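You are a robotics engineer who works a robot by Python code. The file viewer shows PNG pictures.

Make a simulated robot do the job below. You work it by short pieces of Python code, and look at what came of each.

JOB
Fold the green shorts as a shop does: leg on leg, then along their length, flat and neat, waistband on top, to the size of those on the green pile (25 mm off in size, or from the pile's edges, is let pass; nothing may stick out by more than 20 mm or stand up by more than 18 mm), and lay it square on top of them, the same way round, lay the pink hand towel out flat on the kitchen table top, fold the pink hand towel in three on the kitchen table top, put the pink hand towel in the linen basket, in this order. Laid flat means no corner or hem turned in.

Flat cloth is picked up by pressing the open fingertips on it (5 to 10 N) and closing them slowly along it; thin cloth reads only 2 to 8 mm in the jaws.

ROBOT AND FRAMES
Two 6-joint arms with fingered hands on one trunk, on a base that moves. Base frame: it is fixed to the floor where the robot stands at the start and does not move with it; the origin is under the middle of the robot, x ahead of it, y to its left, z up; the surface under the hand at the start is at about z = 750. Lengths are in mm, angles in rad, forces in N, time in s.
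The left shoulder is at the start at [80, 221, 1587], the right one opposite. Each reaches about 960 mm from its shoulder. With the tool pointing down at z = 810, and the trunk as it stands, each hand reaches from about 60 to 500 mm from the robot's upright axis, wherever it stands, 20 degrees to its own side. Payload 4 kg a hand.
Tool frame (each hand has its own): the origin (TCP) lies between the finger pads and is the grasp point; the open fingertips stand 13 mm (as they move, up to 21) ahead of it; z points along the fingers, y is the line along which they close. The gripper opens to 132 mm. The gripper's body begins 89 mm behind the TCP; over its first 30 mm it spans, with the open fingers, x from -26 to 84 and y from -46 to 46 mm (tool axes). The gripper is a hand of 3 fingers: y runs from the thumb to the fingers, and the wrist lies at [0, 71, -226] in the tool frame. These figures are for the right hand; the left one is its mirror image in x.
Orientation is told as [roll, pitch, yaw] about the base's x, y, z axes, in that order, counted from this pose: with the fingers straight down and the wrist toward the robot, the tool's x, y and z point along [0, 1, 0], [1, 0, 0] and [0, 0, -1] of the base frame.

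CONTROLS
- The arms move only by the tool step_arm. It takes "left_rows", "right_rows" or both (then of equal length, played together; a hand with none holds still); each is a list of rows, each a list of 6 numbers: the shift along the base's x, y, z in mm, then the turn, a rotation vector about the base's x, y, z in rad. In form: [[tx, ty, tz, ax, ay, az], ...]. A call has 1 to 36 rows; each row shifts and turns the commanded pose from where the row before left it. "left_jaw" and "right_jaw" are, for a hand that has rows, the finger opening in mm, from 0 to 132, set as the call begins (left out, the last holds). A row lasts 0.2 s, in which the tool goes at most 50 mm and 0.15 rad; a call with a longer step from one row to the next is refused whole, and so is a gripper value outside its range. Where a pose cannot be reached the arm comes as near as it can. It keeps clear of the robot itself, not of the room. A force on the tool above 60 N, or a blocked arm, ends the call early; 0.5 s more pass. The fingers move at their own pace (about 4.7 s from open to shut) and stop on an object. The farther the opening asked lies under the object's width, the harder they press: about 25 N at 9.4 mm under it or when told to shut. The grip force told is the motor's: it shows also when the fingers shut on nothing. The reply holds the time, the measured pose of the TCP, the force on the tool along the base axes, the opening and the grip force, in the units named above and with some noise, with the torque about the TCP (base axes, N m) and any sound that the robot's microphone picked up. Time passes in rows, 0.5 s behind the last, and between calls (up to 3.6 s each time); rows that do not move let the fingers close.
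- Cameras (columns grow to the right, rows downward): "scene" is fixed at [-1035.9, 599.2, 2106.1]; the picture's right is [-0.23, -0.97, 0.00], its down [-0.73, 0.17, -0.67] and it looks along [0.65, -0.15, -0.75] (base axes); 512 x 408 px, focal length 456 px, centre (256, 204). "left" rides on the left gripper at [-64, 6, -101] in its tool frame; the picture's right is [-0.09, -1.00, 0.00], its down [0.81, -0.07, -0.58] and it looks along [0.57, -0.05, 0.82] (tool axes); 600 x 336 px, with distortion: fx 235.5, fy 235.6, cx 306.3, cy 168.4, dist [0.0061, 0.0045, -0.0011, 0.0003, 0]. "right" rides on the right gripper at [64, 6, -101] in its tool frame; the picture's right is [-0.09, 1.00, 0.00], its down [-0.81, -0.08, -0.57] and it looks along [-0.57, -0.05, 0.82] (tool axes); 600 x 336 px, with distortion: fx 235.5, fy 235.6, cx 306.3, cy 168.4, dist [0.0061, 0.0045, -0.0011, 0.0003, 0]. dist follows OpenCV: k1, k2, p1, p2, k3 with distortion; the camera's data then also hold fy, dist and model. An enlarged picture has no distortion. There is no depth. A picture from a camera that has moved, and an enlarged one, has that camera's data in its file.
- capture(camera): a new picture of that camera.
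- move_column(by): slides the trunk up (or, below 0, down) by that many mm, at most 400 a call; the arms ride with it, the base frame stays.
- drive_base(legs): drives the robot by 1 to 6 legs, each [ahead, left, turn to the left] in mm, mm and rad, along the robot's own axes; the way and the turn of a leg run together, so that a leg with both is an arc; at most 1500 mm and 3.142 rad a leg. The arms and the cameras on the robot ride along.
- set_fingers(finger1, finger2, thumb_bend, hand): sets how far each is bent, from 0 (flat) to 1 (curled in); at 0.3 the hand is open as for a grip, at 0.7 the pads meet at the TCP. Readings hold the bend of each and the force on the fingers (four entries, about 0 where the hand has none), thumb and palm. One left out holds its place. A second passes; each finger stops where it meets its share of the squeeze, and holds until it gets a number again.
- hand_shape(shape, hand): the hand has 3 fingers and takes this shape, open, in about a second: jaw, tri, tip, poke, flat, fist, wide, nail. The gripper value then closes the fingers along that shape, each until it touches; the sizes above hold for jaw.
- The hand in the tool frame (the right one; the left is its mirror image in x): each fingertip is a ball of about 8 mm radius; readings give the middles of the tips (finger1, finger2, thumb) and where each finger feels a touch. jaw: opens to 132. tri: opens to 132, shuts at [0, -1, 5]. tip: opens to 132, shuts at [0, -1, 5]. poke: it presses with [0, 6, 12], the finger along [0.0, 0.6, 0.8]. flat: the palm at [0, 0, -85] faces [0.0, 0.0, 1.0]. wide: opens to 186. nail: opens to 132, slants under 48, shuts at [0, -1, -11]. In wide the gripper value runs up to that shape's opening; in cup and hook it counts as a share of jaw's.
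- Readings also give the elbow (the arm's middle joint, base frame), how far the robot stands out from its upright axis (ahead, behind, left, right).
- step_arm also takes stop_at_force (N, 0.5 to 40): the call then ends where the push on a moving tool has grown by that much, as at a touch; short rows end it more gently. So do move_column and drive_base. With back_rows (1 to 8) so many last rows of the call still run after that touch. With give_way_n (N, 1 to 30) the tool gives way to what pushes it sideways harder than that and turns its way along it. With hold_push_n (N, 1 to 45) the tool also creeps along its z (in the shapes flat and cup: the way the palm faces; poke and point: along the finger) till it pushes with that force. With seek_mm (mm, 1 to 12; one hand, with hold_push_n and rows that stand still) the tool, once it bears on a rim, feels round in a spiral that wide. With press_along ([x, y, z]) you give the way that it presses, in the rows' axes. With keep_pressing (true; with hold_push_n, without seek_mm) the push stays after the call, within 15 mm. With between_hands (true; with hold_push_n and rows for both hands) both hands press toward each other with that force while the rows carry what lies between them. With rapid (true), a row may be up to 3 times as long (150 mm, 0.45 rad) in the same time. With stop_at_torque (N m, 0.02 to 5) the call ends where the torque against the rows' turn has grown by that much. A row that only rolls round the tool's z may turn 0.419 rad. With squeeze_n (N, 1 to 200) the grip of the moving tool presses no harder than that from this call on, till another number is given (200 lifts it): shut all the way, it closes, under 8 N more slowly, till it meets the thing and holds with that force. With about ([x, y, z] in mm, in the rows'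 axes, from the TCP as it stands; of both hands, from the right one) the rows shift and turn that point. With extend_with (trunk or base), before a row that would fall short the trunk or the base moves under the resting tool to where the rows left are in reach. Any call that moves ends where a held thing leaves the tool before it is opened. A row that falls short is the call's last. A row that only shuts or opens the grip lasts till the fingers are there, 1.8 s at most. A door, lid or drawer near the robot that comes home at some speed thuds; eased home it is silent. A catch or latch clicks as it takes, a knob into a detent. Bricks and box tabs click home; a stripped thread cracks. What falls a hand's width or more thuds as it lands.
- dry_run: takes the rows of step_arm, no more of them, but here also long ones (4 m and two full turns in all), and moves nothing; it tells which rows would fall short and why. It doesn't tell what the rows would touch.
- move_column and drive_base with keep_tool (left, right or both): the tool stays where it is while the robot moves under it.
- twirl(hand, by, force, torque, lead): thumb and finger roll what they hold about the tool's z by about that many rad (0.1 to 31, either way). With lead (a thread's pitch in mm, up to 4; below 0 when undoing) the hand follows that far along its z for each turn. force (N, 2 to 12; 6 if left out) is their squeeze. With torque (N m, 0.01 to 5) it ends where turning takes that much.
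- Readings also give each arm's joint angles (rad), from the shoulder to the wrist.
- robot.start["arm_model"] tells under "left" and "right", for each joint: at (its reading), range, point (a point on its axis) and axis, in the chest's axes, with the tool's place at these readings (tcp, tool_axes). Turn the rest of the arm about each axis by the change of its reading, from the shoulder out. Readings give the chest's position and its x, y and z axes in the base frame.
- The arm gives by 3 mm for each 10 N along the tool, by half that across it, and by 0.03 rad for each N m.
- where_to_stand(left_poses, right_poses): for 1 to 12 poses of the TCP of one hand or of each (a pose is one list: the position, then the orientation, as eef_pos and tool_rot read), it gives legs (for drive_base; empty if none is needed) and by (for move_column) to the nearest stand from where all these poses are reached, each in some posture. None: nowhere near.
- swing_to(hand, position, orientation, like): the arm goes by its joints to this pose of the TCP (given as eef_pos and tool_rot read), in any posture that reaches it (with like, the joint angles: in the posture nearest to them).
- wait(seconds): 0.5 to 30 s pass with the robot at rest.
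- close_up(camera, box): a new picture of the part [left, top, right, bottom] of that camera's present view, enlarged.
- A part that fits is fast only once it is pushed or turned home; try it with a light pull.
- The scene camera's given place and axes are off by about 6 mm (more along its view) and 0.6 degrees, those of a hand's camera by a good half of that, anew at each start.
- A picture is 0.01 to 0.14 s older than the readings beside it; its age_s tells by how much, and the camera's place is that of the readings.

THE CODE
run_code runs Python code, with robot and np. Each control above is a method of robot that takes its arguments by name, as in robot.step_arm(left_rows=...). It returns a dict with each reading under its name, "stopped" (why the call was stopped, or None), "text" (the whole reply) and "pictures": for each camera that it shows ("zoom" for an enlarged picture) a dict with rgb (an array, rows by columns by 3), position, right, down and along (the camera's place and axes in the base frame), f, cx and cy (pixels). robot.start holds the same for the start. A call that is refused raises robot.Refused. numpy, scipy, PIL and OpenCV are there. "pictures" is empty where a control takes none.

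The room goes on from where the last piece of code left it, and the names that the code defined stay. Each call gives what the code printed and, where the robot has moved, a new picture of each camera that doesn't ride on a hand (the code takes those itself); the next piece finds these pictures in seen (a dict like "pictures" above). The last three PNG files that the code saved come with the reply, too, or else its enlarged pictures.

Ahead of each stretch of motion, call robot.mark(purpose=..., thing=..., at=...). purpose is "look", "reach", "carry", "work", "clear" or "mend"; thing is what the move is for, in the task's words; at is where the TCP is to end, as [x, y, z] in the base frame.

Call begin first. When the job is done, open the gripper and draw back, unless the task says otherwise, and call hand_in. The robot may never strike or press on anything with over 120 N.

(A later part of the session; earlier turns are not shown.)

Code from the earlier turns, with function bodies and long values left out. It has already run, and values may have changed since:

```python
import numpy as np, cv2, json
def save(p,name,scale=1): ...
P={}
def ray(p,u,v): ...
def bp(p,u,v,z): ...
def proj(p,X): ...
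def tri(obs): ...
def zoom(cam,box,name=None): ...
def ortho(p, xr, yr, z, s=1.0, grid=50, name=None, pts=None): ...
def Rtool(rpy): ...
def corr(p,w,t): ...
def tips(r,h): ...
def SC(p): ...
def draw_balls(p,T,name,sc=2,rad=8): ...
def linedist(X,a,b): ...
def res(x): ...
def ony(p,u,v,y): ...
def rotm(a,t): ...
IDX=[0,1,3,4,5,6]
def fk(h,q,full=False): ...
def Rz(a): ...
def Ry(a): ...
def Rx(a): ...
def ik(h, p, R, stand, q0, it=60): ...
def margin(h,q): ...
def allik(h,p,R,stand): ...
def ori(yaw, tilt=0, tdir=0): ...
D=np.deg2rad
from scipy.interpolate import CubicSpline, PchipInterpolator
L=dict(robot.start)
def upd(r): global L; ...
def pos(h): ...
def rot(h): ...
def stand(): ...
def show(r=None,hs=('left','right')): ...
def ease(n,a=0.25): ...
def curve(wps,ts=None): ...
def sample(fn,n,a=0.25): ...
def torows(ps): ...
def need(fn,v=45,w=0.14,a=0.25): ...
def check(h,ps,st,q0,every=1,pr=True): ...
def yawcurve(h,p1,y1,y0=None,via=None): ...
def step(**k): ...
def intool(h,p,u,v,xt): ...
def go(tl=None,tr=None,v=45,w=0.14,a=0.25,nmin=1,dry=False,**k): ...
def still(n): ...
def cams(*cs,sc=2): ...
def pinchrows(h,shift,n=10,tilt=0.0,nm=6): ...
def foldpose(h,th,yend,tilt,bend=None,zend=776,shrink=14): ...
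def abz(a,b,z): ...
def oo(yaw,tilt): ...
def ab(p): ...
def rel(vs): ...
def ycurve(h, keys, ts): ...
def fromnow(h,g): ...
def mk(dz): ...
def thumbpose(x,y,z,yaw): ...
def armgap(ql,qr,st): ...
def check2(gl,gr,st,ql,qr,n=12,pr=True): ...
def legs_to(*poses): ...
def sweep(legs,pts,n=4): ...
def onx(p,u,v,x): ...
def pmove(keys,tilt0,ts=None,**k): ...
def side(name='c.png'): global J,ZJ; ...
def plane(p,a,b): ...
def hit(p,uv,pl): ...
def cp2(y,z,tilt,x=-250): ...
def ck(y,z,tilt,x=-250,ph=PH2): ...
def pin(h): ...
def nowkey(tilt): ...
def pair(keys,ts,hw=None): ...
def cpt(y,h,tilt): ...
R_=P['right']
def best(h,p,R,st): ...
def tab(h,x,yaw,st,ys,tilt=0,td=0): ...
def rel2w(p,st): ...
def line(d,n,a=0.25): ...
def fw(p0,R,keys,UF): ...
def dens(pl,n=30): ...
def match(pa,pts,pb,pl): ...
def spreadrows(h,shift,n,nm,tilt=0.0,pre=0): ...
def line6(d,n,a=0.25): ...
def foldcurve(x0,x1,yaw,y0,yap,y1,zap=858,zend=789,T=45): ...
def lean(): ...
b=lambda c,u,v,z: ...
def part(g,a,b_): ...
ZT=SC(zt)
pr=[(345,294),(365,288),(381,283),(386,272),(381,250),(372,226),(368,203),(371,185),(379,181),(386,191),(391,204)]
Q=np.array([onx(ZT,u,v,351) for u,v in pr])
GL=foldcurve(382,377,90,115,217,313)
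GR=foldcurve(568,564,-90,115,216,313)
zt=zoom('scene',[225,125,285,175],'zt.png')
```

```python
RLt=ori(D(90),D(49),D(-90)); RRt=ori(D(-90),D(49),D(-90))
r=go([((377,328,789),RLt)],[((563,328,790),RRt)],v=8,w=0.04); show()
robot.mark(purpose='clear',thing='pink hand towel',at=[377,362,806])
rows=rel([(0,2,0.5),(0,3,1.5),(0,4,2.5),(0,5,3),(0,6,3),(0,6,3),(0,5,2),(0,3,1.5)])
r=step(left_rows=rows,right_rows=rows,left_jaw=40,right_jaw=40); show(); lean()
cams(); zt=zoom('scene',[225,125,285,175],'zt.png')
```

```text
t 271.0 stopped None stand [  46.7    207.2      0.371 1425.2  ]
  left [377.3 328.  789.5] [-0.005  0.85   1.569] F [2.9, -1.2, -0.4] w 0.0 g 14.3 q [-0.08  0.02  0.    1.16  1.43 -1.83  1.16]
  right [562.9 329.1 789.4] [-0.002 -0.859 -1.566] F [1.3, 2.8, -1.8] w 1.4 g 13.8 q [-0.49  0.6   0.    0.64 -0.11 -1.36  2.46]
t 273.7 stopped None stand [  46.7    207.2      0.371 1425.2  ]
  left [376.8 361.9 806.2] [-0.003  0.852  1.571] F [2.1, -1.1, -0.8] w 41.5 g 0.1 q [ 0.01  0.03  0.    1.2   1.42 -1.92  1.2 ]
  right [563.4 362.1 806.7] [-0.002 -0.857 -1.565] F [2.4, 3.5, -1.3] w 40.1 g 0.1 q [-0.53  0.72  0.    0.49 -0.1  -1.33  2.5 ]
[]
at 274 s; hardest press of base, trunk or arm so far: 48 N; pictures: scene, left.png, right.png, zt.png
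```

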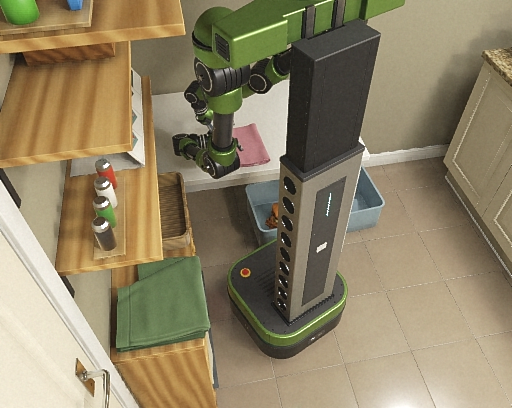

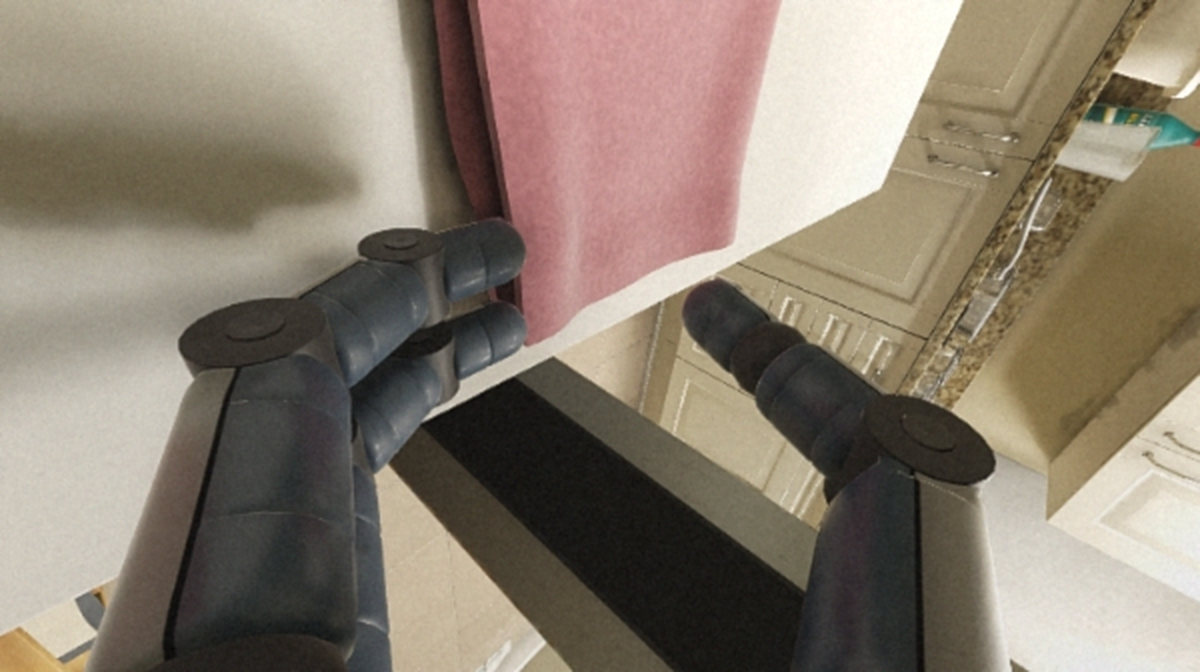

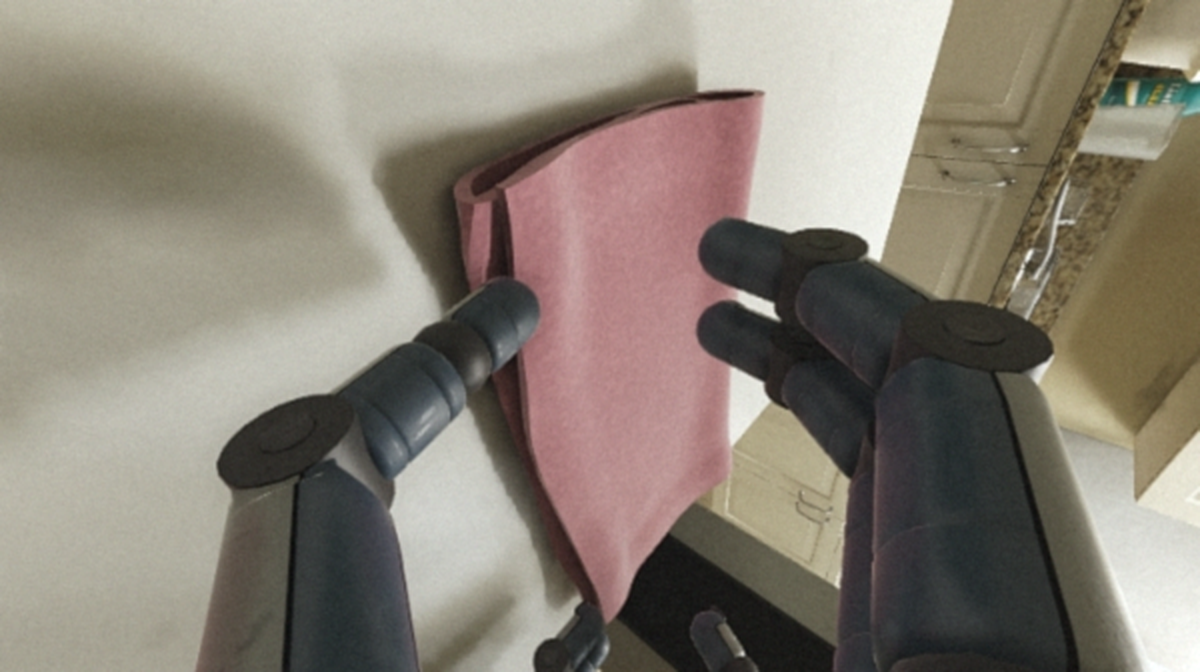

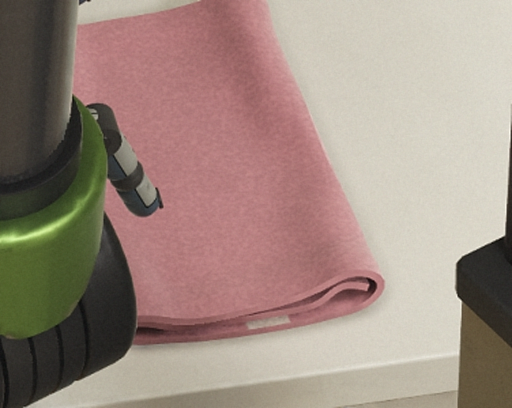

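```python
ZT=SC(zt)
for nm,(u,v) in dict(F2=(383,285),top=(362,272),E1=(368,287),bot=(350,311),mid=(270,307),midb=(270,331),l=(170,317),lb=(170,341)).items(): print(nm,onx(ZT,u,v,350).round())
print('far F1',b('right',453,190,763),'far F2',b('right',764,93,763),'E2 far',b('right',503,189,772),'E2 near',tri([(P['left'],528/2,346/2),(P['right'],607/2,622/2)]))
print('F2 near',tri([(P['left'],732/2,245/2),(P['right'],730/2,475/2)]))
zr=zoom('right',[210,30,400,135],'zr.png'); zl=zoom('left',[200,60,400,190],'zl.png')
ortho(ZT,(300,650),(180,400),765,2.5,name='o.png')
```

```text
F2 [350. 217. 765.]
top [350. 229. 777.]
E1 [350. 226. 765.]
bot [350. 235. 750.]
mid [350. 279. 762.]
midb [350. 279. 745.]
l [350. 332. 767.]
lb [350. 333. 750.]
far F1 [593. 372. 763.] far F2 [587. 198. 763.] E2 far [592. 363. 772.] E2 near (array([350.01694542, 360.99110198, 773.93761522]), [1.2, 1.2])
F2 near (array([351.41333269, 233.95300323, 777.67780033]), [1.6, 1.6])
at 274 s; hardest press of base, trunk or arm so far: 48 N; pictures: zr.png, zl.png, o.png
```

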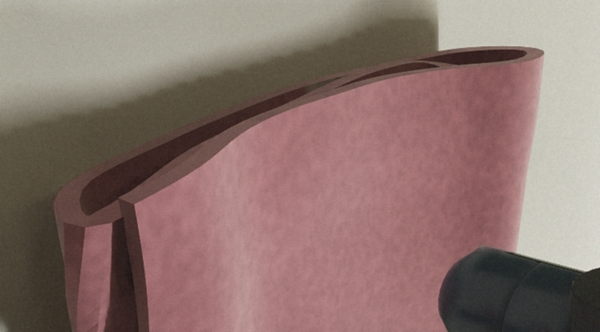

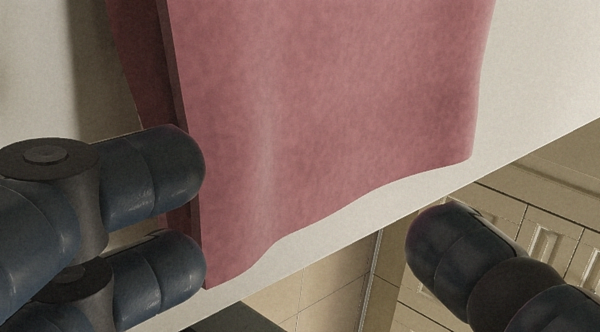

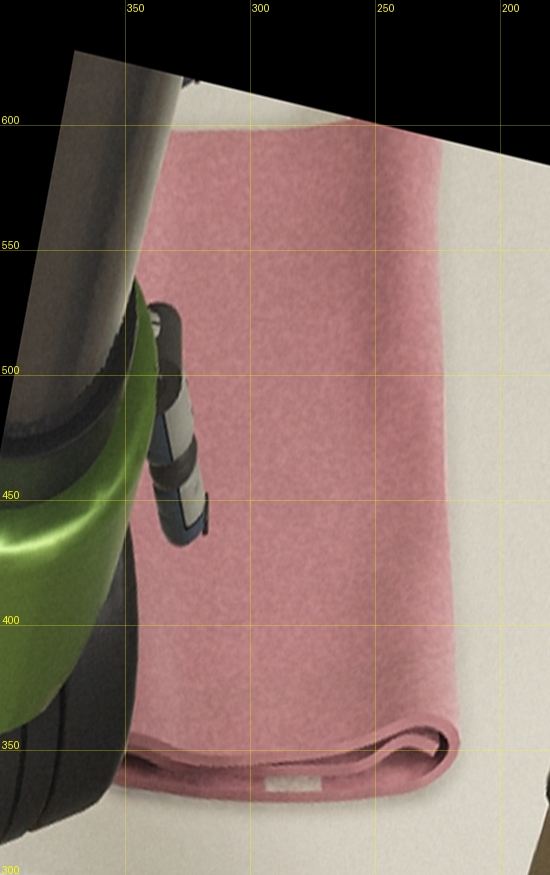

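```python
zb_=zoom('scene',[150,165,205,260],'zb.png'); ZB2=SC(zb_)
ortho(ZB2,(-100,340),(560,760),838,2.5,name='o.png')
ortho(R_,(-100,340),(560,920),838,2,name='o2.png')
```

```text
at 274 s; hardest press of base, trunk or arm so far: 48 N; pictures: zb.png, o.png, o2.png
```

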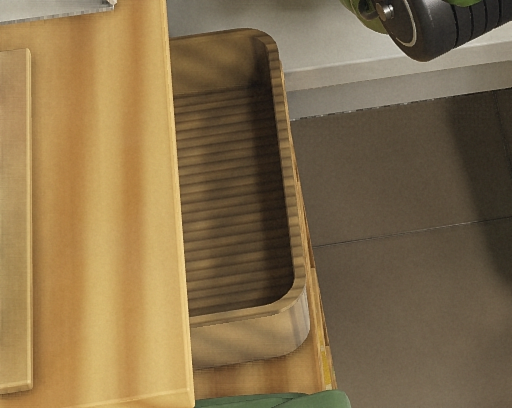

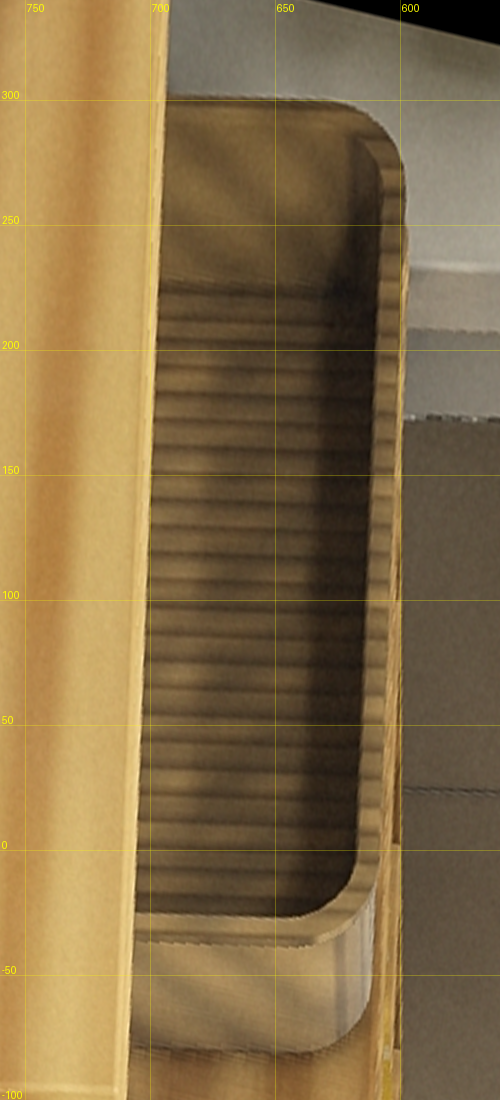

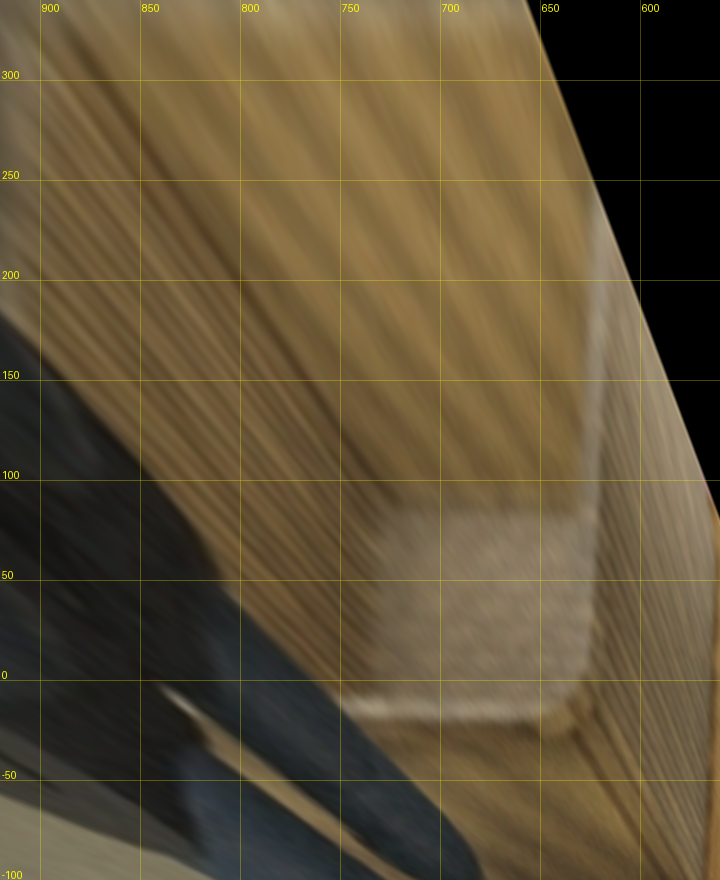

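```python
for nm,(u,v) in dict(back_left=(716,368),front_left=(645,490),front_right=(652,585),right_rim=(700,555),back_right=(757,495),back_rim=(768,410)).items(): print(nm,bp(R_,u/2,v/2,848).round())
ortho(R_,(-100,340),(560,920),848,2,name='o2.png')
def shelfd(w): return np.hypot(max(0,672-0.04*(w[0]+415)-w[1]),np.hypot(max(0,1254-w[2]),max(0,w[0]-305)))
def rob(st,e): return (Rz(-st[2])@(e-np.r_[st[:2],0]))
for st in [(-60,230,D(45),1425),(-60,230,D(55),1425),(-100,200,D(50),1425),(-20,200,D(60),1425),(-100,150,D(60),1425)]:
  print(st[:2],round(np.rad2deg(st[2])))
  for yr in(-90,-70):
    for y,z,t in((600,930,30),(700,890,25),(790,812,15)):
        out=[]
        for h,x,yaw in(('left',32,88),('right',218,yr-2)):
            s=best(h,[x,y,z],ori(D(yaw),D(t),D(88)),st)
            out.append(s[0] if s else None)
        print('  ',yr,y,z,t,' | '.join('--' if o is None else '%s elb %s sh %d'%(o[0][IDX].round(2),rob(st,o[1][3]).round(),shelfd(o[1][5])) for o in out),'' if any(o is None for o in out) else 'gap %d'%armgap(out[0][0],out[1][0],st))
```

```text
back_left [-45. 719. 848.]
front_left [-37. 619. 848.]
front_right [ 60. 614. 848.]
right_rim [148. 691. 848.]
back_right [296. 874. 848.]
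back_rim [144. 880. 848.]
(-60, 230) 45
   -90 600 930 30 -- | [-0.59 -0.2   2.    0.27 -0.6   2.86] elb [  47. -244. 1050.] sh 275 
   -90 700 890 25 -- | [-0.64  0.09  1.61  0.18 -0.58  2.95] elb [ 137. -179. 1055.] sh 217 
   -90 790 812 15 -- | [-0.67  0.49  0.89  0.15 -0.43  2.96] elb [ 242.  -92. 1112.] sh 242 
   -70 600 930 30 -- | [-0.52 -0.18  1.98  0.66 -0.76  2.26] elb [  53. -237. 1049.] sh 270 
   -70 700 890 25 -- | [-0.59  0.11  1.59  0.58 -0.71  2.33] elb [ 145. -178. 1057.] sh 213 
   -70 790 812 15 -- | [-0.63  0.51  0.86  0.64 -0.55  2.23] elb [ 254.  -95. 1118.] sh 241 
(-60, 230) 55
   -90 600 930 30 -- | [-0.44 -0.31  2.09  0.23 -0.57  2.9 ] elb [   7. -257. 1056.] sh 275 
   -90 700 890 25 -- | [-0.49 -0.01  1.74  0.14 -0.6   2.99] elb [ 108. -207. 1050.] sh 217 
   -90 790 812 15 -- | -- 
   -70 600 930 30 -- | [-0.36 -0.29  2.08  0.66 -0.74  2.26] elb [  12. -247. 1055.] sh 270 
   -70 700 890 25 -- | [-0.43  0.    1.72  0.55 -0.72  2.37] elb [ 115. -206. 1050.] sh 213 
   -70 790 812 15 -- | [-0.47  0.36  1.09  0.54 -0.62  2.35] elb [ 229. -146. 1089.] sh 241 
(-100, 200) 50
   -90 600 930 30 -- | [-0.41 -0.15  1.95  0.41 -0.63  2.72] elb [  61. -231. 1049.] sh 275 
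   -90 700 890 25 -- | [-0.49  0.14  1.56  0.29 -0.59  2.82] elb [ 158. -181. 1059.] sh 217 
   -90 790 812 15 [ 0.14  0.24  1.37  0.23 -1.99  0.58] elb [ 205.  237. 1071.] sh 205 | [-0.53  0.55  0.78  0.28 -0.4   2.8 ] elb [ 277. -106. 1127.] sh 242 gap 185
   -70 600 930 30 -- | [-0.34 -0.13  1.93  0.74 -0.82  2.18] elb [  70. -226. 1048.] sh 270 
   -70 700 890 25 -- | [-0.43  0.16  1.53  0.66 -0.74  2.24] elb [ 167. -182. 1061.] sh 213 
   -70 790 812 15 [ 0.14  0.24  1.37  0.23 -1.99  0.58] elb [ 205.  237. 1071.] sh 205 | [-0.49  0.59  0.72  0.74 -0.55  2.09] elb [ 291. -110. 1135.] sh 241 gap 186
(-20, 200) 60
   -90 600 930 30 -- | -- 
   -90 700 890 25 -- | -- 
   -90 790 812 15 [ 0.08  0.24  1.38  0.19 -2.01  0.46] elb [ 203.  228. 1070.] sh 205 | -- 
   -70 600 930 30 -- | [-0.44 -0.29  2.07  0.45 -0.66  2.48] elb [  16. -252. 1054.] sh 270 
   -70 700 890 25 -- | [-0.46  0.02  1.71  0.41 -0.67  2.53] elb [ 118. -203. 1051.] sh 213 
   -70 790 812 15 [ 0.08  0.24  1.38  0.19 -2.01  0.46] elb [ 203.  228. 1070.] sh 205 | [-0.47  0.38  1.06  0.45 -0.57  2.48] elb [ 235. -143. 1092.] sh 241 gap 185
(-100, 150) 60
   -90 600 930 30 -- | [-0.28 -0.13  1.93  0.34 -0.62  2.78] elb [  67. -226. 1048.] sh 275 
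   -90 700 890 25 -- | [-0.34  0.16  1.53  0.25 -0.58  2.87] elb [ 170. -190. 1061.] sh 217 
   -90 790 812 15 [-0.02  0.5   0.98  0.22 -1.87  0.53] elb [ 292.  216. 1115.] sh 205 | [-0.38  0.6   0.71  0.26 -0.36  2.84] elb [ 304. -133. 1137.] sh 242 gap 185
   -70 600 930 30 -- | [-0.21 -0.11  1.92  0.7  -0.79  2.22] elb [  76. -223. 1048.] sh 270 
   -70 700 890 25 -- | [-0.29  0.18  1.51  0.63 -0.72  2.27] elb [ 179. -193. 1063.] sh 213 
   -70 790 812 15 [-0.02  0.5   0.98  0.22 -1.87  0.53] elb [ 292.  216. 1115.] sh 205 | [-0.34  0.63  0.65  0.76 -0.51  2.08] elb [ 317. -139. 1146.] sh 241 gap 186
at 274 s; hardest press of base, trunk or arm so far: 48 N; pictures: o2.png
```

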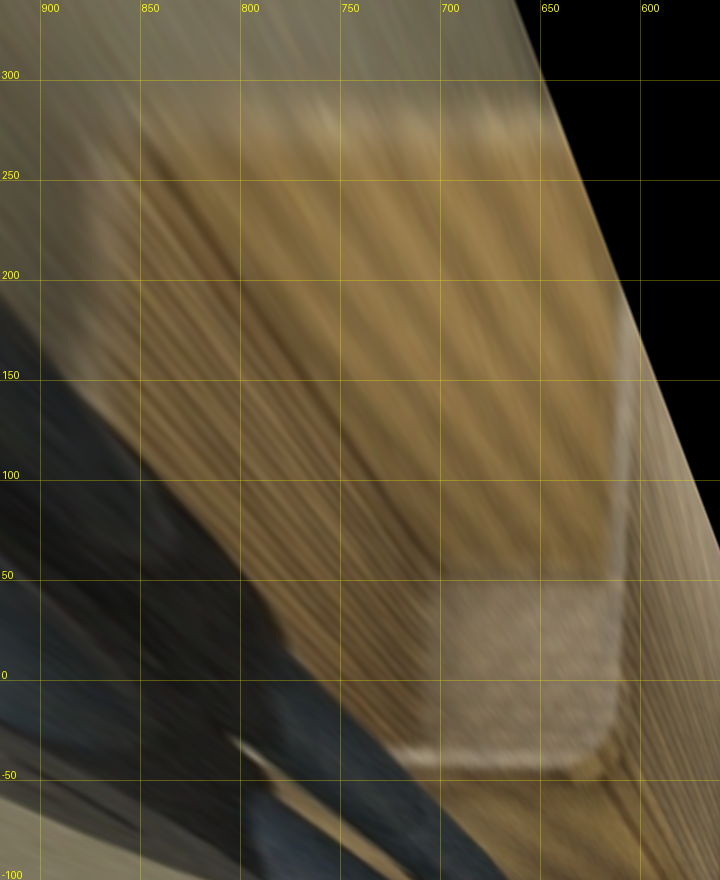

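```python
TS_=[0,0.12,0.26,0.45,0.66,0.82,0.95,1]
def carry(yl=90,yr=-78,pl0=(378,322),pr0=(565,322),TL=(0,8,25,42,48,38,22,18),TR=(0,0,5,12,20,22,22,22),zc=965,yend=765,zend=812):
    M=np.array([(0,0,768),(0,-25,815),(-10,10,915),(-140,130,zc),(-320,275,zc),(-346,345,912),(-348,yend-322-12,828),(-348,yend-322,zend)],float)
    azl=(90,75,55,50,70,86,88,88); azr=(90,90,90,88,88,88,88,88)
    kl=[(np.array([pl0[0]+m[0],pl0[1]+m[1]+4*t,m[2]]),yl-2.3*t,a,z) for m,t,a,z in zip(M,TS_,TL,azl)]
    kr=[(np.array([pr0[0]+m[0],pr0[1]+m[1]-4*t,m[2]]),yr-2.3*t,a,z) for m,t,a,z in zip(M,TS_,TR,azr)]
    return ycurve(None,kl,TS_),ycurve(None,kr,TS_)
def colclear(st,e):
    q=rob(st,e); return np.hypot(max(0,q[0]+40),max(0,abs(q[1])-110))
def evalp(gl,gr,st,n=14,pr=False):
    ql=np.array([-0.5,0,0,1.6,0.7,-1.5,1.6]); qr=np.array([-0.1,0.1,0,1.4,0.6,-1.2,1.9]); o=dict(err=0,j5=0,j7=0,el=9,col=1e9,sh=1e9,gap=1e9,j5min=9)
    for s in np.linspace(0,1,n+1):
        ql,e1,r1,p1=ik('left',*gl(s),st,ql); qr,e2,r2,p2=ik('right',*gr(s),st,qr)
        o['err']=max(o['err'],e1,e2,200*r1,200*r2); o['j5']=max(o['j5'],abs(ql[5]),abs(qr[5])); o['j7']=max(o['j7'],abs(ql[6]),abs(qr[6])); o['el']=min(o['el'],ql[3],qr[3]); o['j5min']=min(o['j5min'],abs(qr[5]))
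        o['col']=min(o['col'],colclear(st,p1[3]),colclear(st,p2[3])); o['sh']=min(o['sh'],shelfd(p1[5]),shelfd(p2[5])); g=armgap(ql,qr,st); o['gap']=min(o['gap'],g)
        if pr: print(round(s,2),gl(s)[0].round(),'L',round(e1),ql[IDX].round(2),rob(st,p1[3]).round(),p1[5].round(),'R',round(e2),qr[IDX].round(2),rob(st,p2[3]).round(),'gap',round(g))
    return {k:round(float(v),2) for k,v in o.items()}
gl,gr=carry()
for x in(-40,-80,-120):
  for y in(140,180,220):
    for hd in(40,50,60):
        o=evalp(gl,gr,(x,y,D(hd),1425))
        if o['err']<15: print(x,y,hd,o)
```

```text
-40 140 40 {'err': 12.97, 'j5': 2.01, 'j7': 2.69, 'el': 0.21, 'col': 80.35, 'sh': 140.42, 'gap': 161.83, 'j5min': 0.19}
-40 140 50 {'err': 0.13, 'j5': 1.98, 'j7': 2.73, 'el': 0.65, 'col': 115.42, 'sh': 140.42, 'gap': 150.25, 'j5min': 0.25}
-40 140 60 {'err': 0.12, 'j5': 1.95, 'j7': 2.76, 'el': 0.4, 'col': 140.4, 'sh': 140.41, 'gap': 134.88, 'j5min': 0.34}
-40 180 40 {'err': 4.88, 'j5': 2.01, 'j7': 2.68, 'el': 0.66, 'col': 89.16, 'sh': 140.43, 'gap': 146.29, 'j5min': 0.28}
-40 180 50 {'err': 0.13, 'j5': 2.0, 'j7': 2.73, 'el': 0.82, 'col': 121.25, 'sh': 140.43, 'gap': 133.09, 'j5min': 0.35}
-40 180 60 {'err': 0.08, 'j5': 1.96, 'j7': 2.75, 'el': 0.47, 'col': 142.65, 'sh': 140.41, 'gap': 115.19, 'j5min': 0.41}
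-40 220 40 {'err': 5.78, 'j5': 2.01, 'j7': 2.67, 'el': 0.96, 'col': 90.31, 'sh': 140.43, 'gap': 129.54, 'j5min': 0.37}
-40 220 50 {'err': 1.2, 'j5': 2.01, 'j7': 2.72, 'el': 0.81, 'col': 124.23, 'sh': 140.43, 'gap': 113.62, 'j5min': 0.42}
-40 220 60 {'err': 0.08, 'j5': 1.99, 'j7': 2.74, 'el': 0.49, 'col': 119.55, 'sh': 140.42, 'gap': 93.4, 'j5min': 0.45}
-80 180 40 {'err': 0.14, 'j5': 2.01, 'j7': 2.58, 'el': 0.6, 'col': 109.27, 'sh': 140.43, 'gap': 141.61, 'j5min': 0.31}
-80 180 50 {'err': 0.1, 'j5': 1.97, 'j7': 2.61, 'el': 0.34, 'col': 136.28, 'sh': 140.4, 'gap': 128.57, 'j5min': 0.39}
-80 220 40 {'err': 0.95, 'j5': 2.01, 'j7': 2.56, 'el': 0.78, 'col': 112.21, 'sh': 140.43, 'gap': 125.85, 'j5min': 0.41}
-80 220 50 {'err': 0.13, 'j5': 1.99, 'j7': 2.59, 'el': 0.32, 'col': 139.1, 'sh': 140.42, 'gap': 110.03, 'j5min': 0.45}
at 274 s; hardest press of base, trunk or arm so far: 48 N; pictures: none, as the robot has not moved
```

```python
RL=ori(D(90)); RR=ori(D(-80))
robot.mark(purpose='reach',thing='pink hand towel',at=[378,318,774])
gl=curve([(pos('left'),rot('left')),(np.array([378,345,828.]),ori(D(90),D(26),D(-90))),(np.array([378,320,815.]),RL)])
gr=curve([(pos('right'),rot('right')),(np.array([564,345,828.]),ori(D(-85),D(26),D(-90))),(np.array([564,320,815.]),RR)])
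r=go(gl,gr,v=25,w=0.12,left_jaw=52,right_jaw=52); show(); lean()
cams(); zt=zoom('scene',[225,115,295,175],'zt.png')
```

```text
t 277.1 stopped None stand [  46.7    207.1      0.371 1425.2  ]
  left [378.7 319.9 815.4] [0.    0.004 1.569] F [0.6, 0.2, -0.4] w 52.7 g 0.1 q [-0.52 -0.11  0.    1.77  0.69 -1.54  1.74]
  right [564.1 320.  814.8] [-0.002 -0.005 -1.4  ] F [-0.8, 0.5, 0.4] w 51.3 g 0.1 q [-0.16  0.14  0.    1.49  0.65 -1.39  1.89]
[]
at 277 s; hardest press of base, trunk or arm so far: 48 N; pictures: scene, left.png, right.png, zt.png
```

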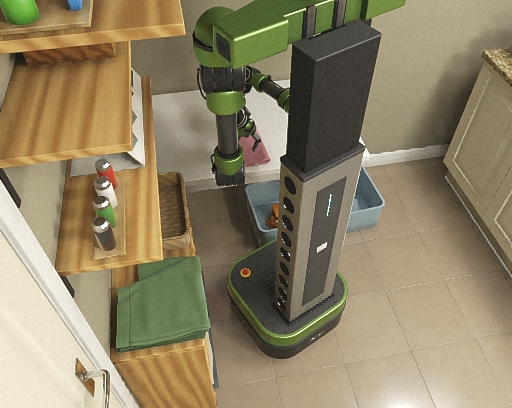

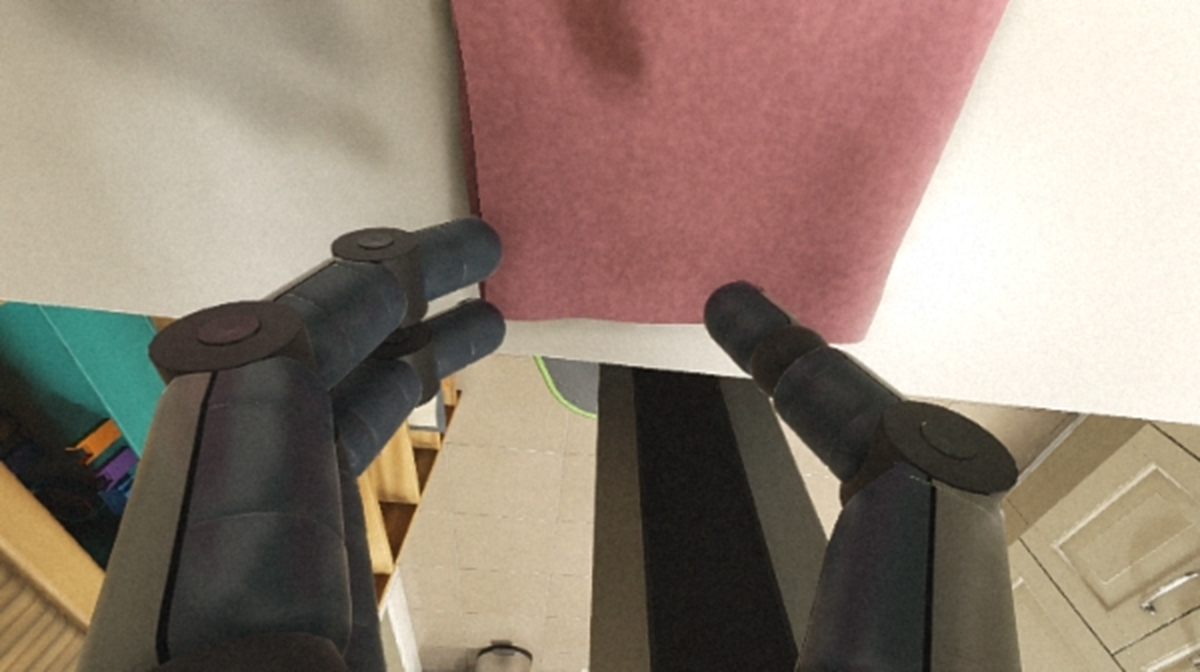

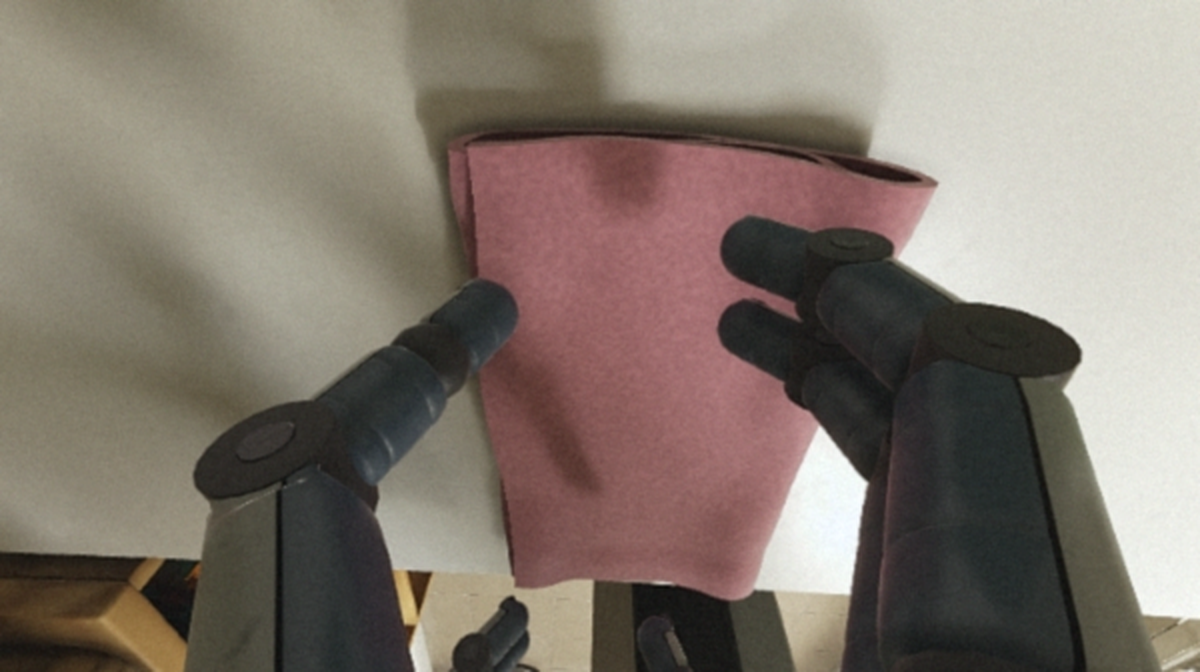

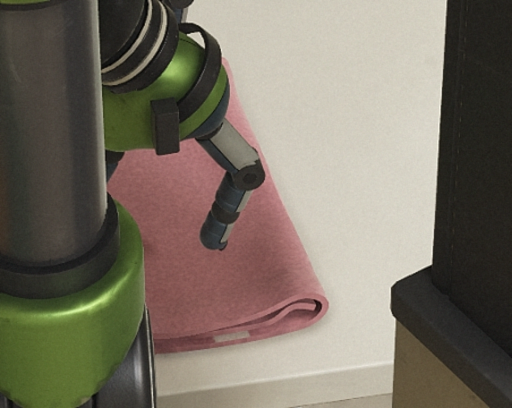

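```python
b=lambda c,u,v,z:bp(P[c],u/2,v/2,z).round()
print('E2',b('right',467,150,773),b('right',476,255,773),b('left',480,215,773),'F1',b('right',449,150,764),'F2',b('right',937,183,768),b('left',866,342,768))
r=go([((378,317,782),RL)],[((564,318,782),RR)],v=16); 
r=step(left_rows=still(7),right_rows=still(7),hold_push_n=8); show(); lean()
print(np.round(tips(L,'left')),np.round(tips(L,'right')))
cams()
```

```text
E2 [591. 365. 773.] [558. 365. 773.] [386. 362. 773.] F1 [588. 373. 764.] F2 [591. 222. 768.] [346. 218. 768.]
t 280.4 stopped None stand [  46.7    207.1      0.371 1425.3  ]
  left [377.6 316.8 773.2] [ 0.    -0.007  1.571] F [-0.4, -0.1, 6.9] w 51.0 g 0.0 q [-0.53 -0.1   0.    1.64  0.69 -1.44  1.68]
  right [563.8 318.4 773.2] [ 0.003  0.002 -1.4  ] F [-0.7, -0.8, 6.7] w 52.4 g 0.0 q [-0.16  0.15  0.    1.35  0.68 -1.29  1.8 ]
[]
[[389. 351. 768.]
 [365. 351. 767.]
 [378. 282. 768.]] [[581. 287. 768.]
 [557. 283. 768.]
 [558. 352. 769.]]
at 280 s; hardest press of base, trunk or arm so far: 48 N; pictures: scene, left.png, right.png
```

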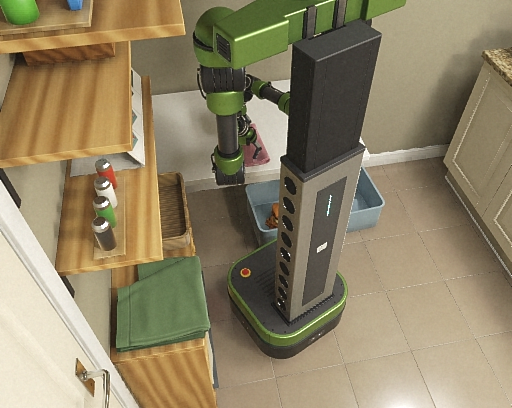

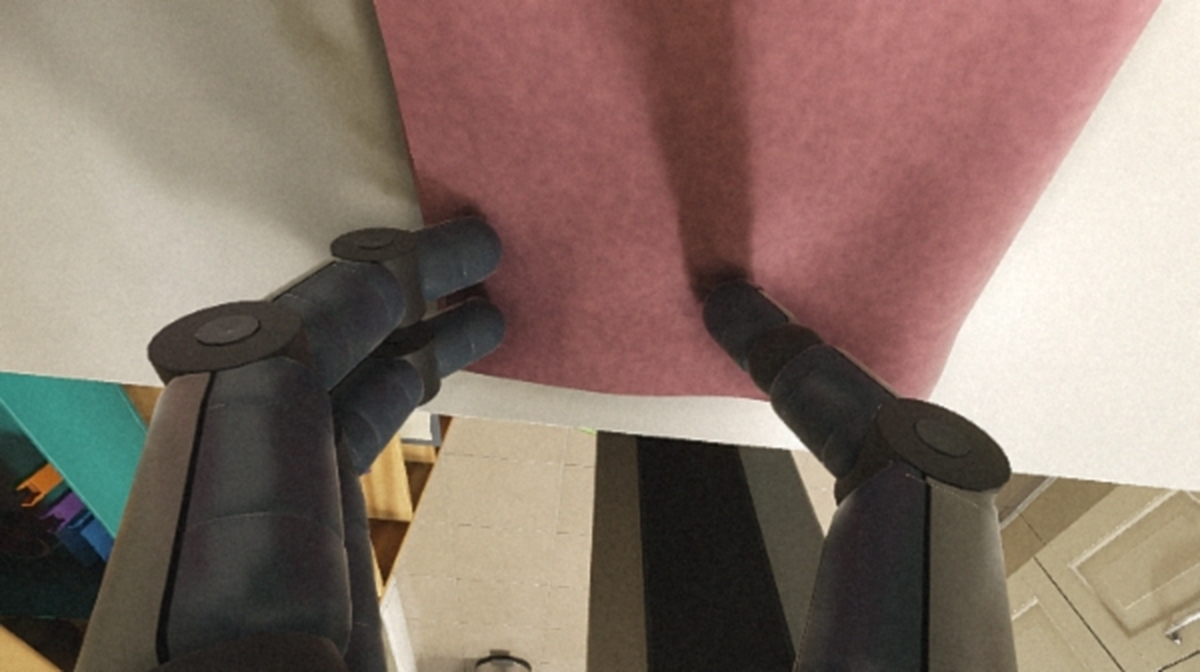

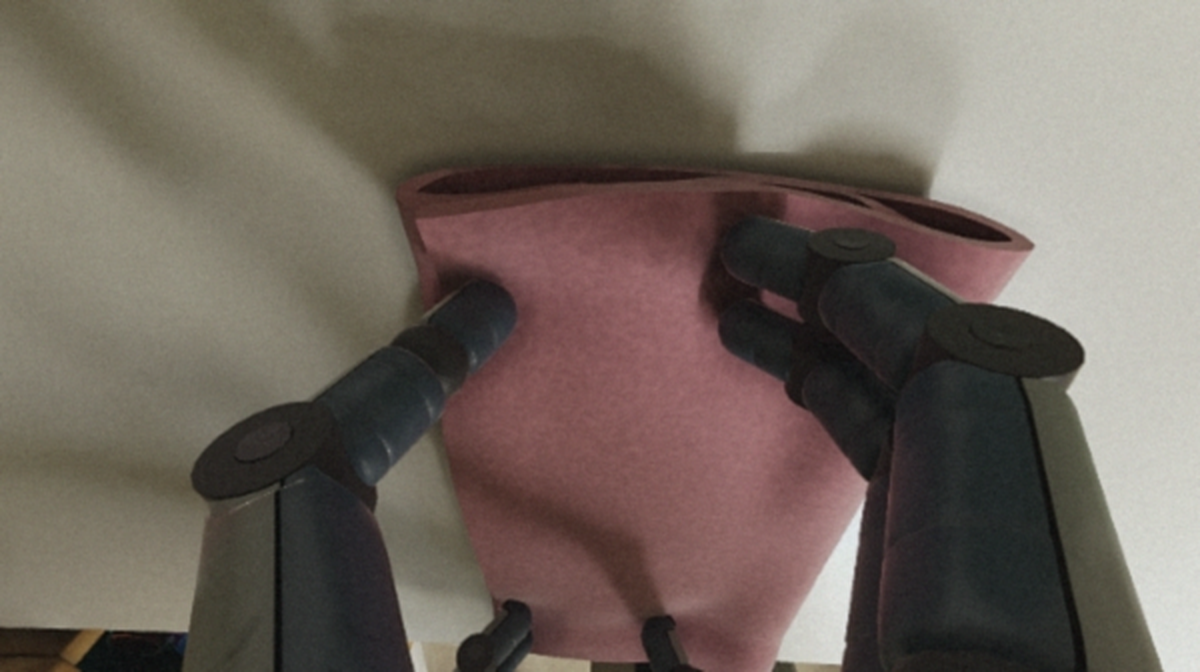

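```python
r=step(left_rows=still(13),right_rows=still(13),left_jaw=0,right_jaw=0,hold_push_n=8,squeeze_n=20); show(); lean()
cams(); zt=zoom('scene',[235,135,285,175],'zt.png')
```

```text
t 286.4 stopped None stand [  46.7    207.2      0.371 1425.2  ]
  left [379.  316.6 771.9] [-0.002 -0.007  1.571] F [1.9, -0.1, 7.9] w 16.3 g 20.4 q [-0.53 -0.1   0.    1.63  0.69 -1.44  1.67]
  right [563.6 318.4 771.9] [ 0.     0.003 -1.398] F [-3.5, -2.2, 7.8] w 13.6 g 20.0 q [-0.16  0.15  0.    1.34  0.68 -1.29  1.8 ]
[]
at 286 s; hardest press of base, trunk or arm so far: 48 N; pictures: scene, left.png, right.png, zt.png
```

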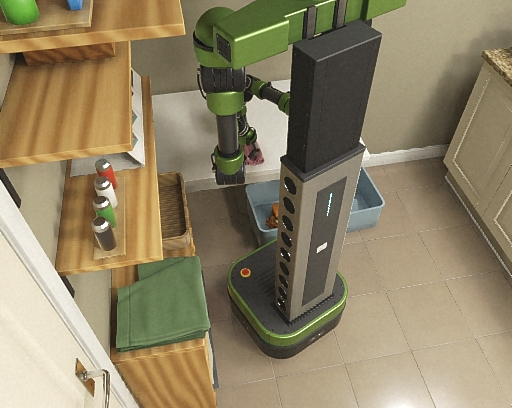

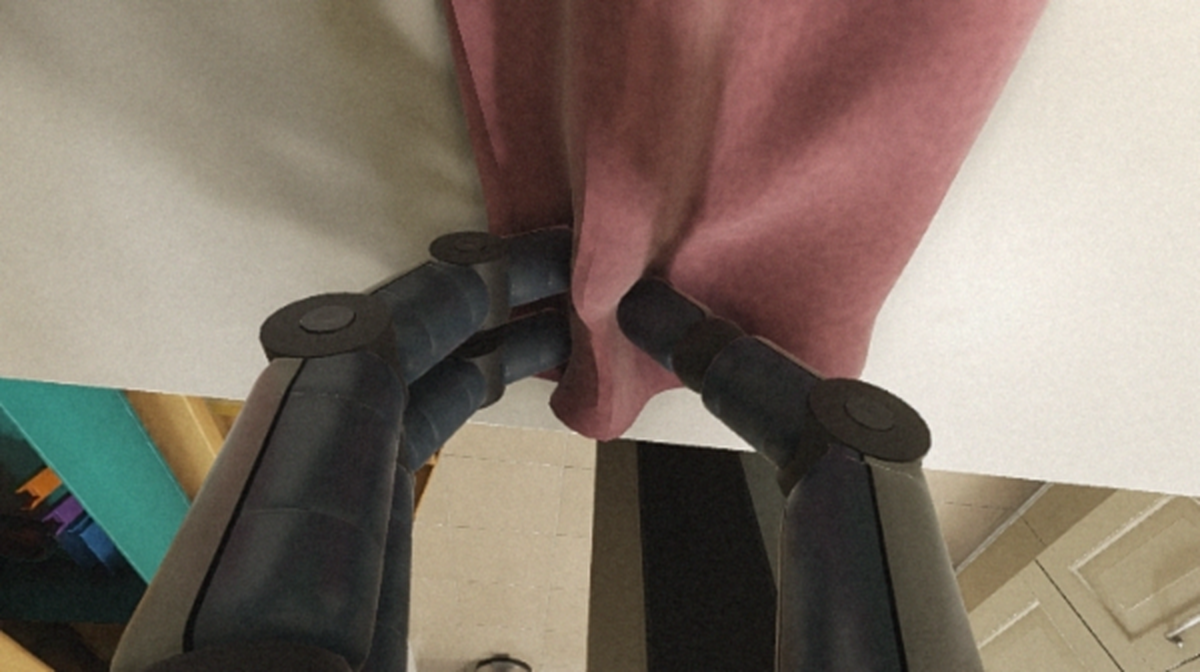

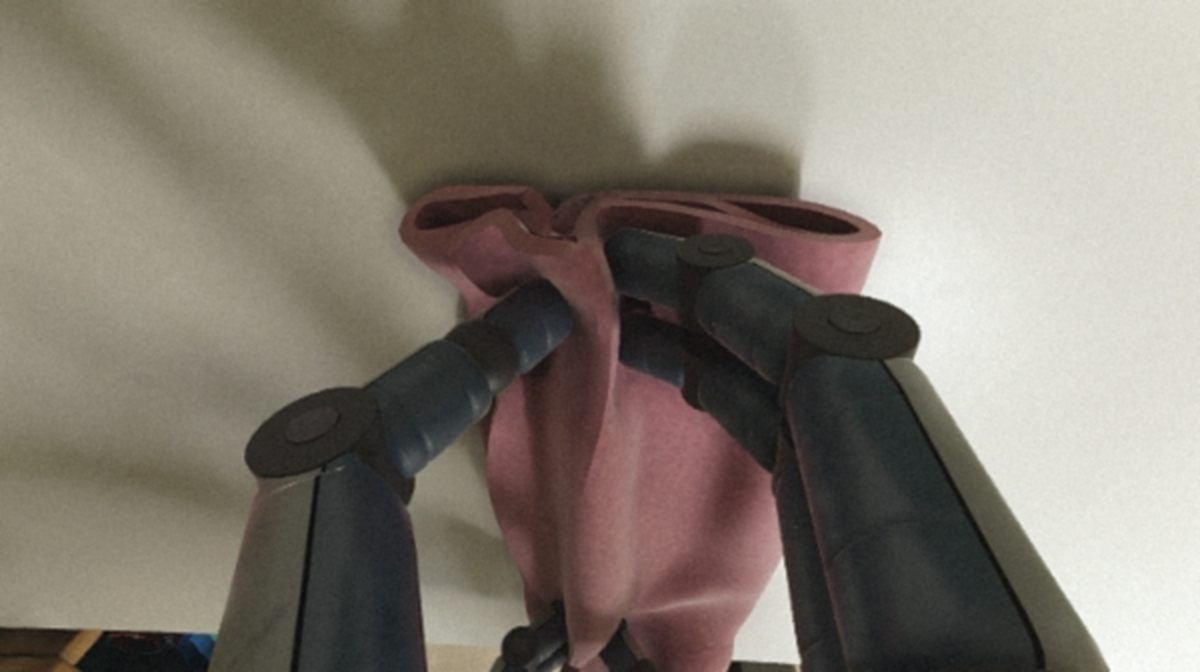

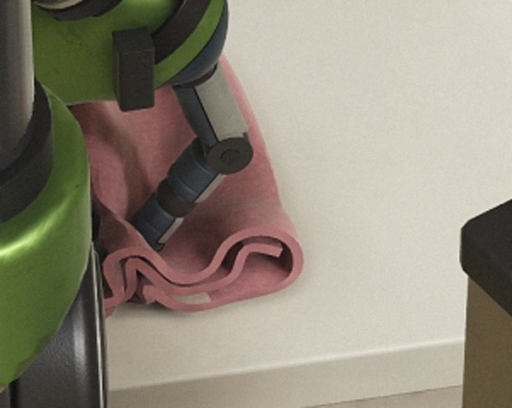

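```python
S1=stand(); pl0,pr0=pos('left').copy(),pos('right').copy(); sep=np.linalg.norm((pr0-pl0)[:2]); print(sep)
def pairc(keys,ts):
    # keys: mid x,y,z, direction of the pair (deg), left tilt, left azimuth offset, right tilt
    f=PchipInterpolator(ts,np.array(keys,float))
    def mk(h):
        def g(s):
            v=f(s); d=np.array([np.cos(D(v[3])),np.sin(D(v[3])),0])
            if h=='left': return v[:3]-d*sep/2,ori(D(90+v[3]),D(v[4]),D(90+v[3]+v[5]))
            return v[:3]+d*sep/2,ori(D(-80+v[3]),D(v[6]),D(90+v[3]))
        return g
    return mk('left'),mk('right')
m0=(pl0+pr0)/2
K1=[(m0[0],m0[1],772,0.5,0,0,0),(m0[0],m0[1]-22,815,0.5,4,-10,2),(m0[0],m0[1]-25,880,-4,18,-25,8),(m0[0]-5,m0[1]+15,950,-14,36,-25,15)]
g1l,g1r=pairc(K1,[0,0.25,0.6,1])
def evalq(gl,gr,st,ql,qr,n=8):
    for s in np.linspace(0,1,n+1):
        ql,e1,r1,p1=ik('left',*gl(s),st,ql); qr,e2,r2,p2=ik('right',*gr(s),st,qr)
        print(round(s,2),gl(s)[0].round(),'L',round(e1),ql[IDX].round(2),'col',round(colclear(st,p1[3])),'sh',round(shelfd(p1[5])),'R',round(e2),qr[IDX].round(2),'col',round(colclear(st,p2[3])),'sh',round(shelfd(p2[5])),'gap',round(armgap(ql,qr,st)))
    return ql,qr
ql,qr=evalq(g1l,g1r,S1,L['left_joint angles'],L['right_joint angles'])
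def path2(S2,mid,dr):
    K=[(mid[0],mid[1],950,dr,36,-25,15),(165,560,955,4,44,-12,17),(124,660,935,-2.3,40,-4,18),(123,735,850,-2.3,24,0,18),(124,772,816,-2.3,16,0,16)]
    return pairc(K,[0,0.3,0.55,0.85,1])
for S2 in[(-80,140,D(56),1425)]:
    mid=rel2w(rob(S1,np.array(K1[-1][:3])),S2); dr=K1[-1][3]+np.rad2deg(S2[2]-S1[2]); print(S2,mid.round(),dr)
    evalq(*path2(S2,mid,dr),S2,ql,qr,n=10)
legs=legs_to(S2[:3]); print(legs); sweep(legs,[rob(S1,g1l(1)[0])[:2],rob(S1,g1r(1)[0])[:2],(290,-255),(290,255),(-290,255)],n=4)
```

```text
184.60877552272538
0.0 [379. 317. 772.] L 0 [-0.53 -0.1   1.63  0.7  -1.43  1.67] col 163 sh 367 R 0 [-0.16  0.16  1.33  0.68 -1.29  1.79] col 235 sh 535 gap 185
0.12 [379. 302. 793.] L 0 [-0.59 -0.09  1.69  0.66 -1.45  1.76] col 163 sh 367 R 0 [-0.12  0.13  1.43  0.69 -1.36  1.8 ] col 227 sh 539 gap 185
0.25 [379. 295. 815.] L 0 [-0.64 -0.09  1.76  0.6  -1.48  1.84] col 163 sh 365 R 0 [-0.1   0.11  1.52  0.7  -1.42  1.82] col 222 sh 540 gap 180
0.38 [379. 294. 838.] L 0 [-0.68 -0.09  1.84  0.53 -1.53  1.9 ] col 163 sh 363 R 0 [-0.08  0.09  1.6   0.73 -1.46  1.85] col 218 sh 539 gap 173
0.5 [379. 296. 862.] L 0 [-0.74 -0.1   1.92  0.43 -1.57  1.92] col 162 sh 364 R 0 [-0.05  0.07  1.68  0.76 -1.48  1.89] col 212 sh 542 gap 171
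0.62 [379. 300. 885.] L 0 [-0.79 -0.1   1.99  0.33 -1.62  1.93] col 162 sh 367 R 0 [-0.03  0.05  1.76  0.79 -1.5   1.93] col 207 sh 544 gap 170
0.75 [379. 311. 907.] L 0 [-0.83 -0.11  2.06  0.25 -1.68  1.9 ] col 162 sh 365 R 0 [-0.02  0.03  1.83  0.8  -1.49  1.99] col 203 sh 540 gap 173
0.88 [378. 330. 929.] L 0 [-0.84 -0.14  2.13  0.16 -1.74  1.83] col 163 sh 356 R 0 [-0.03  0.02  1.9   0.81 -1.46  2.07] col 198 sh 530 gap 182
1.0 [377. 355. 950.] L 0 [-0.83 -0.18  2.22  0.08 -1.77  1.72] col 165 sh 343 R 0 [-0.06  0.01  1.96  0.79 -1.41  2.16] col 194 sh 516 gap 185
(-80, 140, np.float64(0.9773843811168246), 1425) [193. 482. 950.] 20.743265800646462
0.0 [107. 449. 950.] L 0 [-0.83 -0.18  2.22  0.09 -1.77  1.72] col 164 sh 294 R 0 [-0.07  0.01  1.96  0.79 -1.41  2.16] col 195 sh 264 gap 185
0.1 [ 97. 481. 954.] L 0 [-0.76 -0.2   2.23  0.04 -1.81  1.53] col 163 sh 277 R 0 [-0.11 -0.    1.98  0.71 -1.3   2.28] col 189 sh 260 gap 185
0.2 [ 85. 517. 955.] L 0 [-0.66 -0.21  2.23  0.02 -1.83  1.34] col 160 sh 253 R 0 [-0.17 -0.    1.98  0.61 -1.2   2.4 ] col 189 sh 250 gap 185
0.3 [ 73. 554. 955.] L 0 [-0.54 -0.2   2.22  0.01 -1.87  1.15] col 155 sh 222 R 0 [-0.24  0.03  1.94  0.51 -1.12  2.51] col 194 sh 234 gap 185
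0.4 [ 54. 598. 951.] L 0 [-0.38 -0.17  2.18  0.02 -1.91  0.95] col 152 sh 181 R 0 [-0.33  0.08  1.87  0.4  -1.02  2.64] col 203 sh 210 gap 185
0.5 [ 35. 645. 941.] L 0 [-0.22 -0.11  2.11  0.03 -1.95  0.77] col 160 sh 142 R 0 [-0.41  0.15  1.75  0.3  -0.93  2.74] col 218 sh 187 gap 185
0.6 [ 31. 678. 926.] L 0 [-0.13 -0.03  1.99  0.05 -1.97  0.69] col 180 sh 123 R 0 [-0.43  0.22  1.61  0.28 -0.86  2.75] col 236 sh 175 gap 185
0.7 [ 31. 704. 897.] L 0 [-0.07  0.06  1.83  0.09 -1.98  0.65] col 206 sh 130 R 0 [-0.44  0.28  1.44  0.3  -0.75  2.72] col 252 sh 185 gap 185
0.8 [ 31. 727. 864.] L 0 [-0.01  0.15  1.63  0.13 -1.98  0.6 ] col 239 sh 157 R 0 [-0.45  0.35  1.24  0.34 -0.63  2.67] col 270 sh 207 gap 185
0.9 [ 31. 751. 838.] L 0 [ 0.05  0.26  1.42  0.17 -1.97  0.55] col 276 sh 180 R 0 [-0.46  0.45  1.02  0.4  -0.51  2.6 ] col 296 sh 226 gap 185
1.0 [ 32. 776. 816.] L 0 [ 0.09  0.39  1.17  0.2  -1.94  0.5 ] col 320 sh 202 R 0 [-0.46  0.6   0.72  0.5  -0.4   2.49] col 335 sh 240 gap 185
[[-143.11276479740192, 27.009052521836935, 0.6063843811168246]]
[ 12. 198.] 30 [[316.0, 394.0], [499.0, 377.0], [390.0, 122.0], [136.0, 564.0], [-367.0, 274.0]]
[-22. 183.] 39 [[249.0, 423.0], [433.0, 434.0], [364.0, 165.0], [46.0, 564.0], [-408.0, 201.0]]
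[-53. 164.] 47 [[179.0, 441.0], [360.0, 480.0], [332.0, 204.0], [-43.0, 550.0], [-437.0, 124.0]]
[-80. 140.] 56 [[107.0, 449.0], [280.0, 515.0], [294.0, 238.0], [-129.0, 523.0], [-454.0, 42.0]]
at 286 s; hardest press of base, trunk or arm so far: 48 N; pictures: none, as the robot has not moved
```

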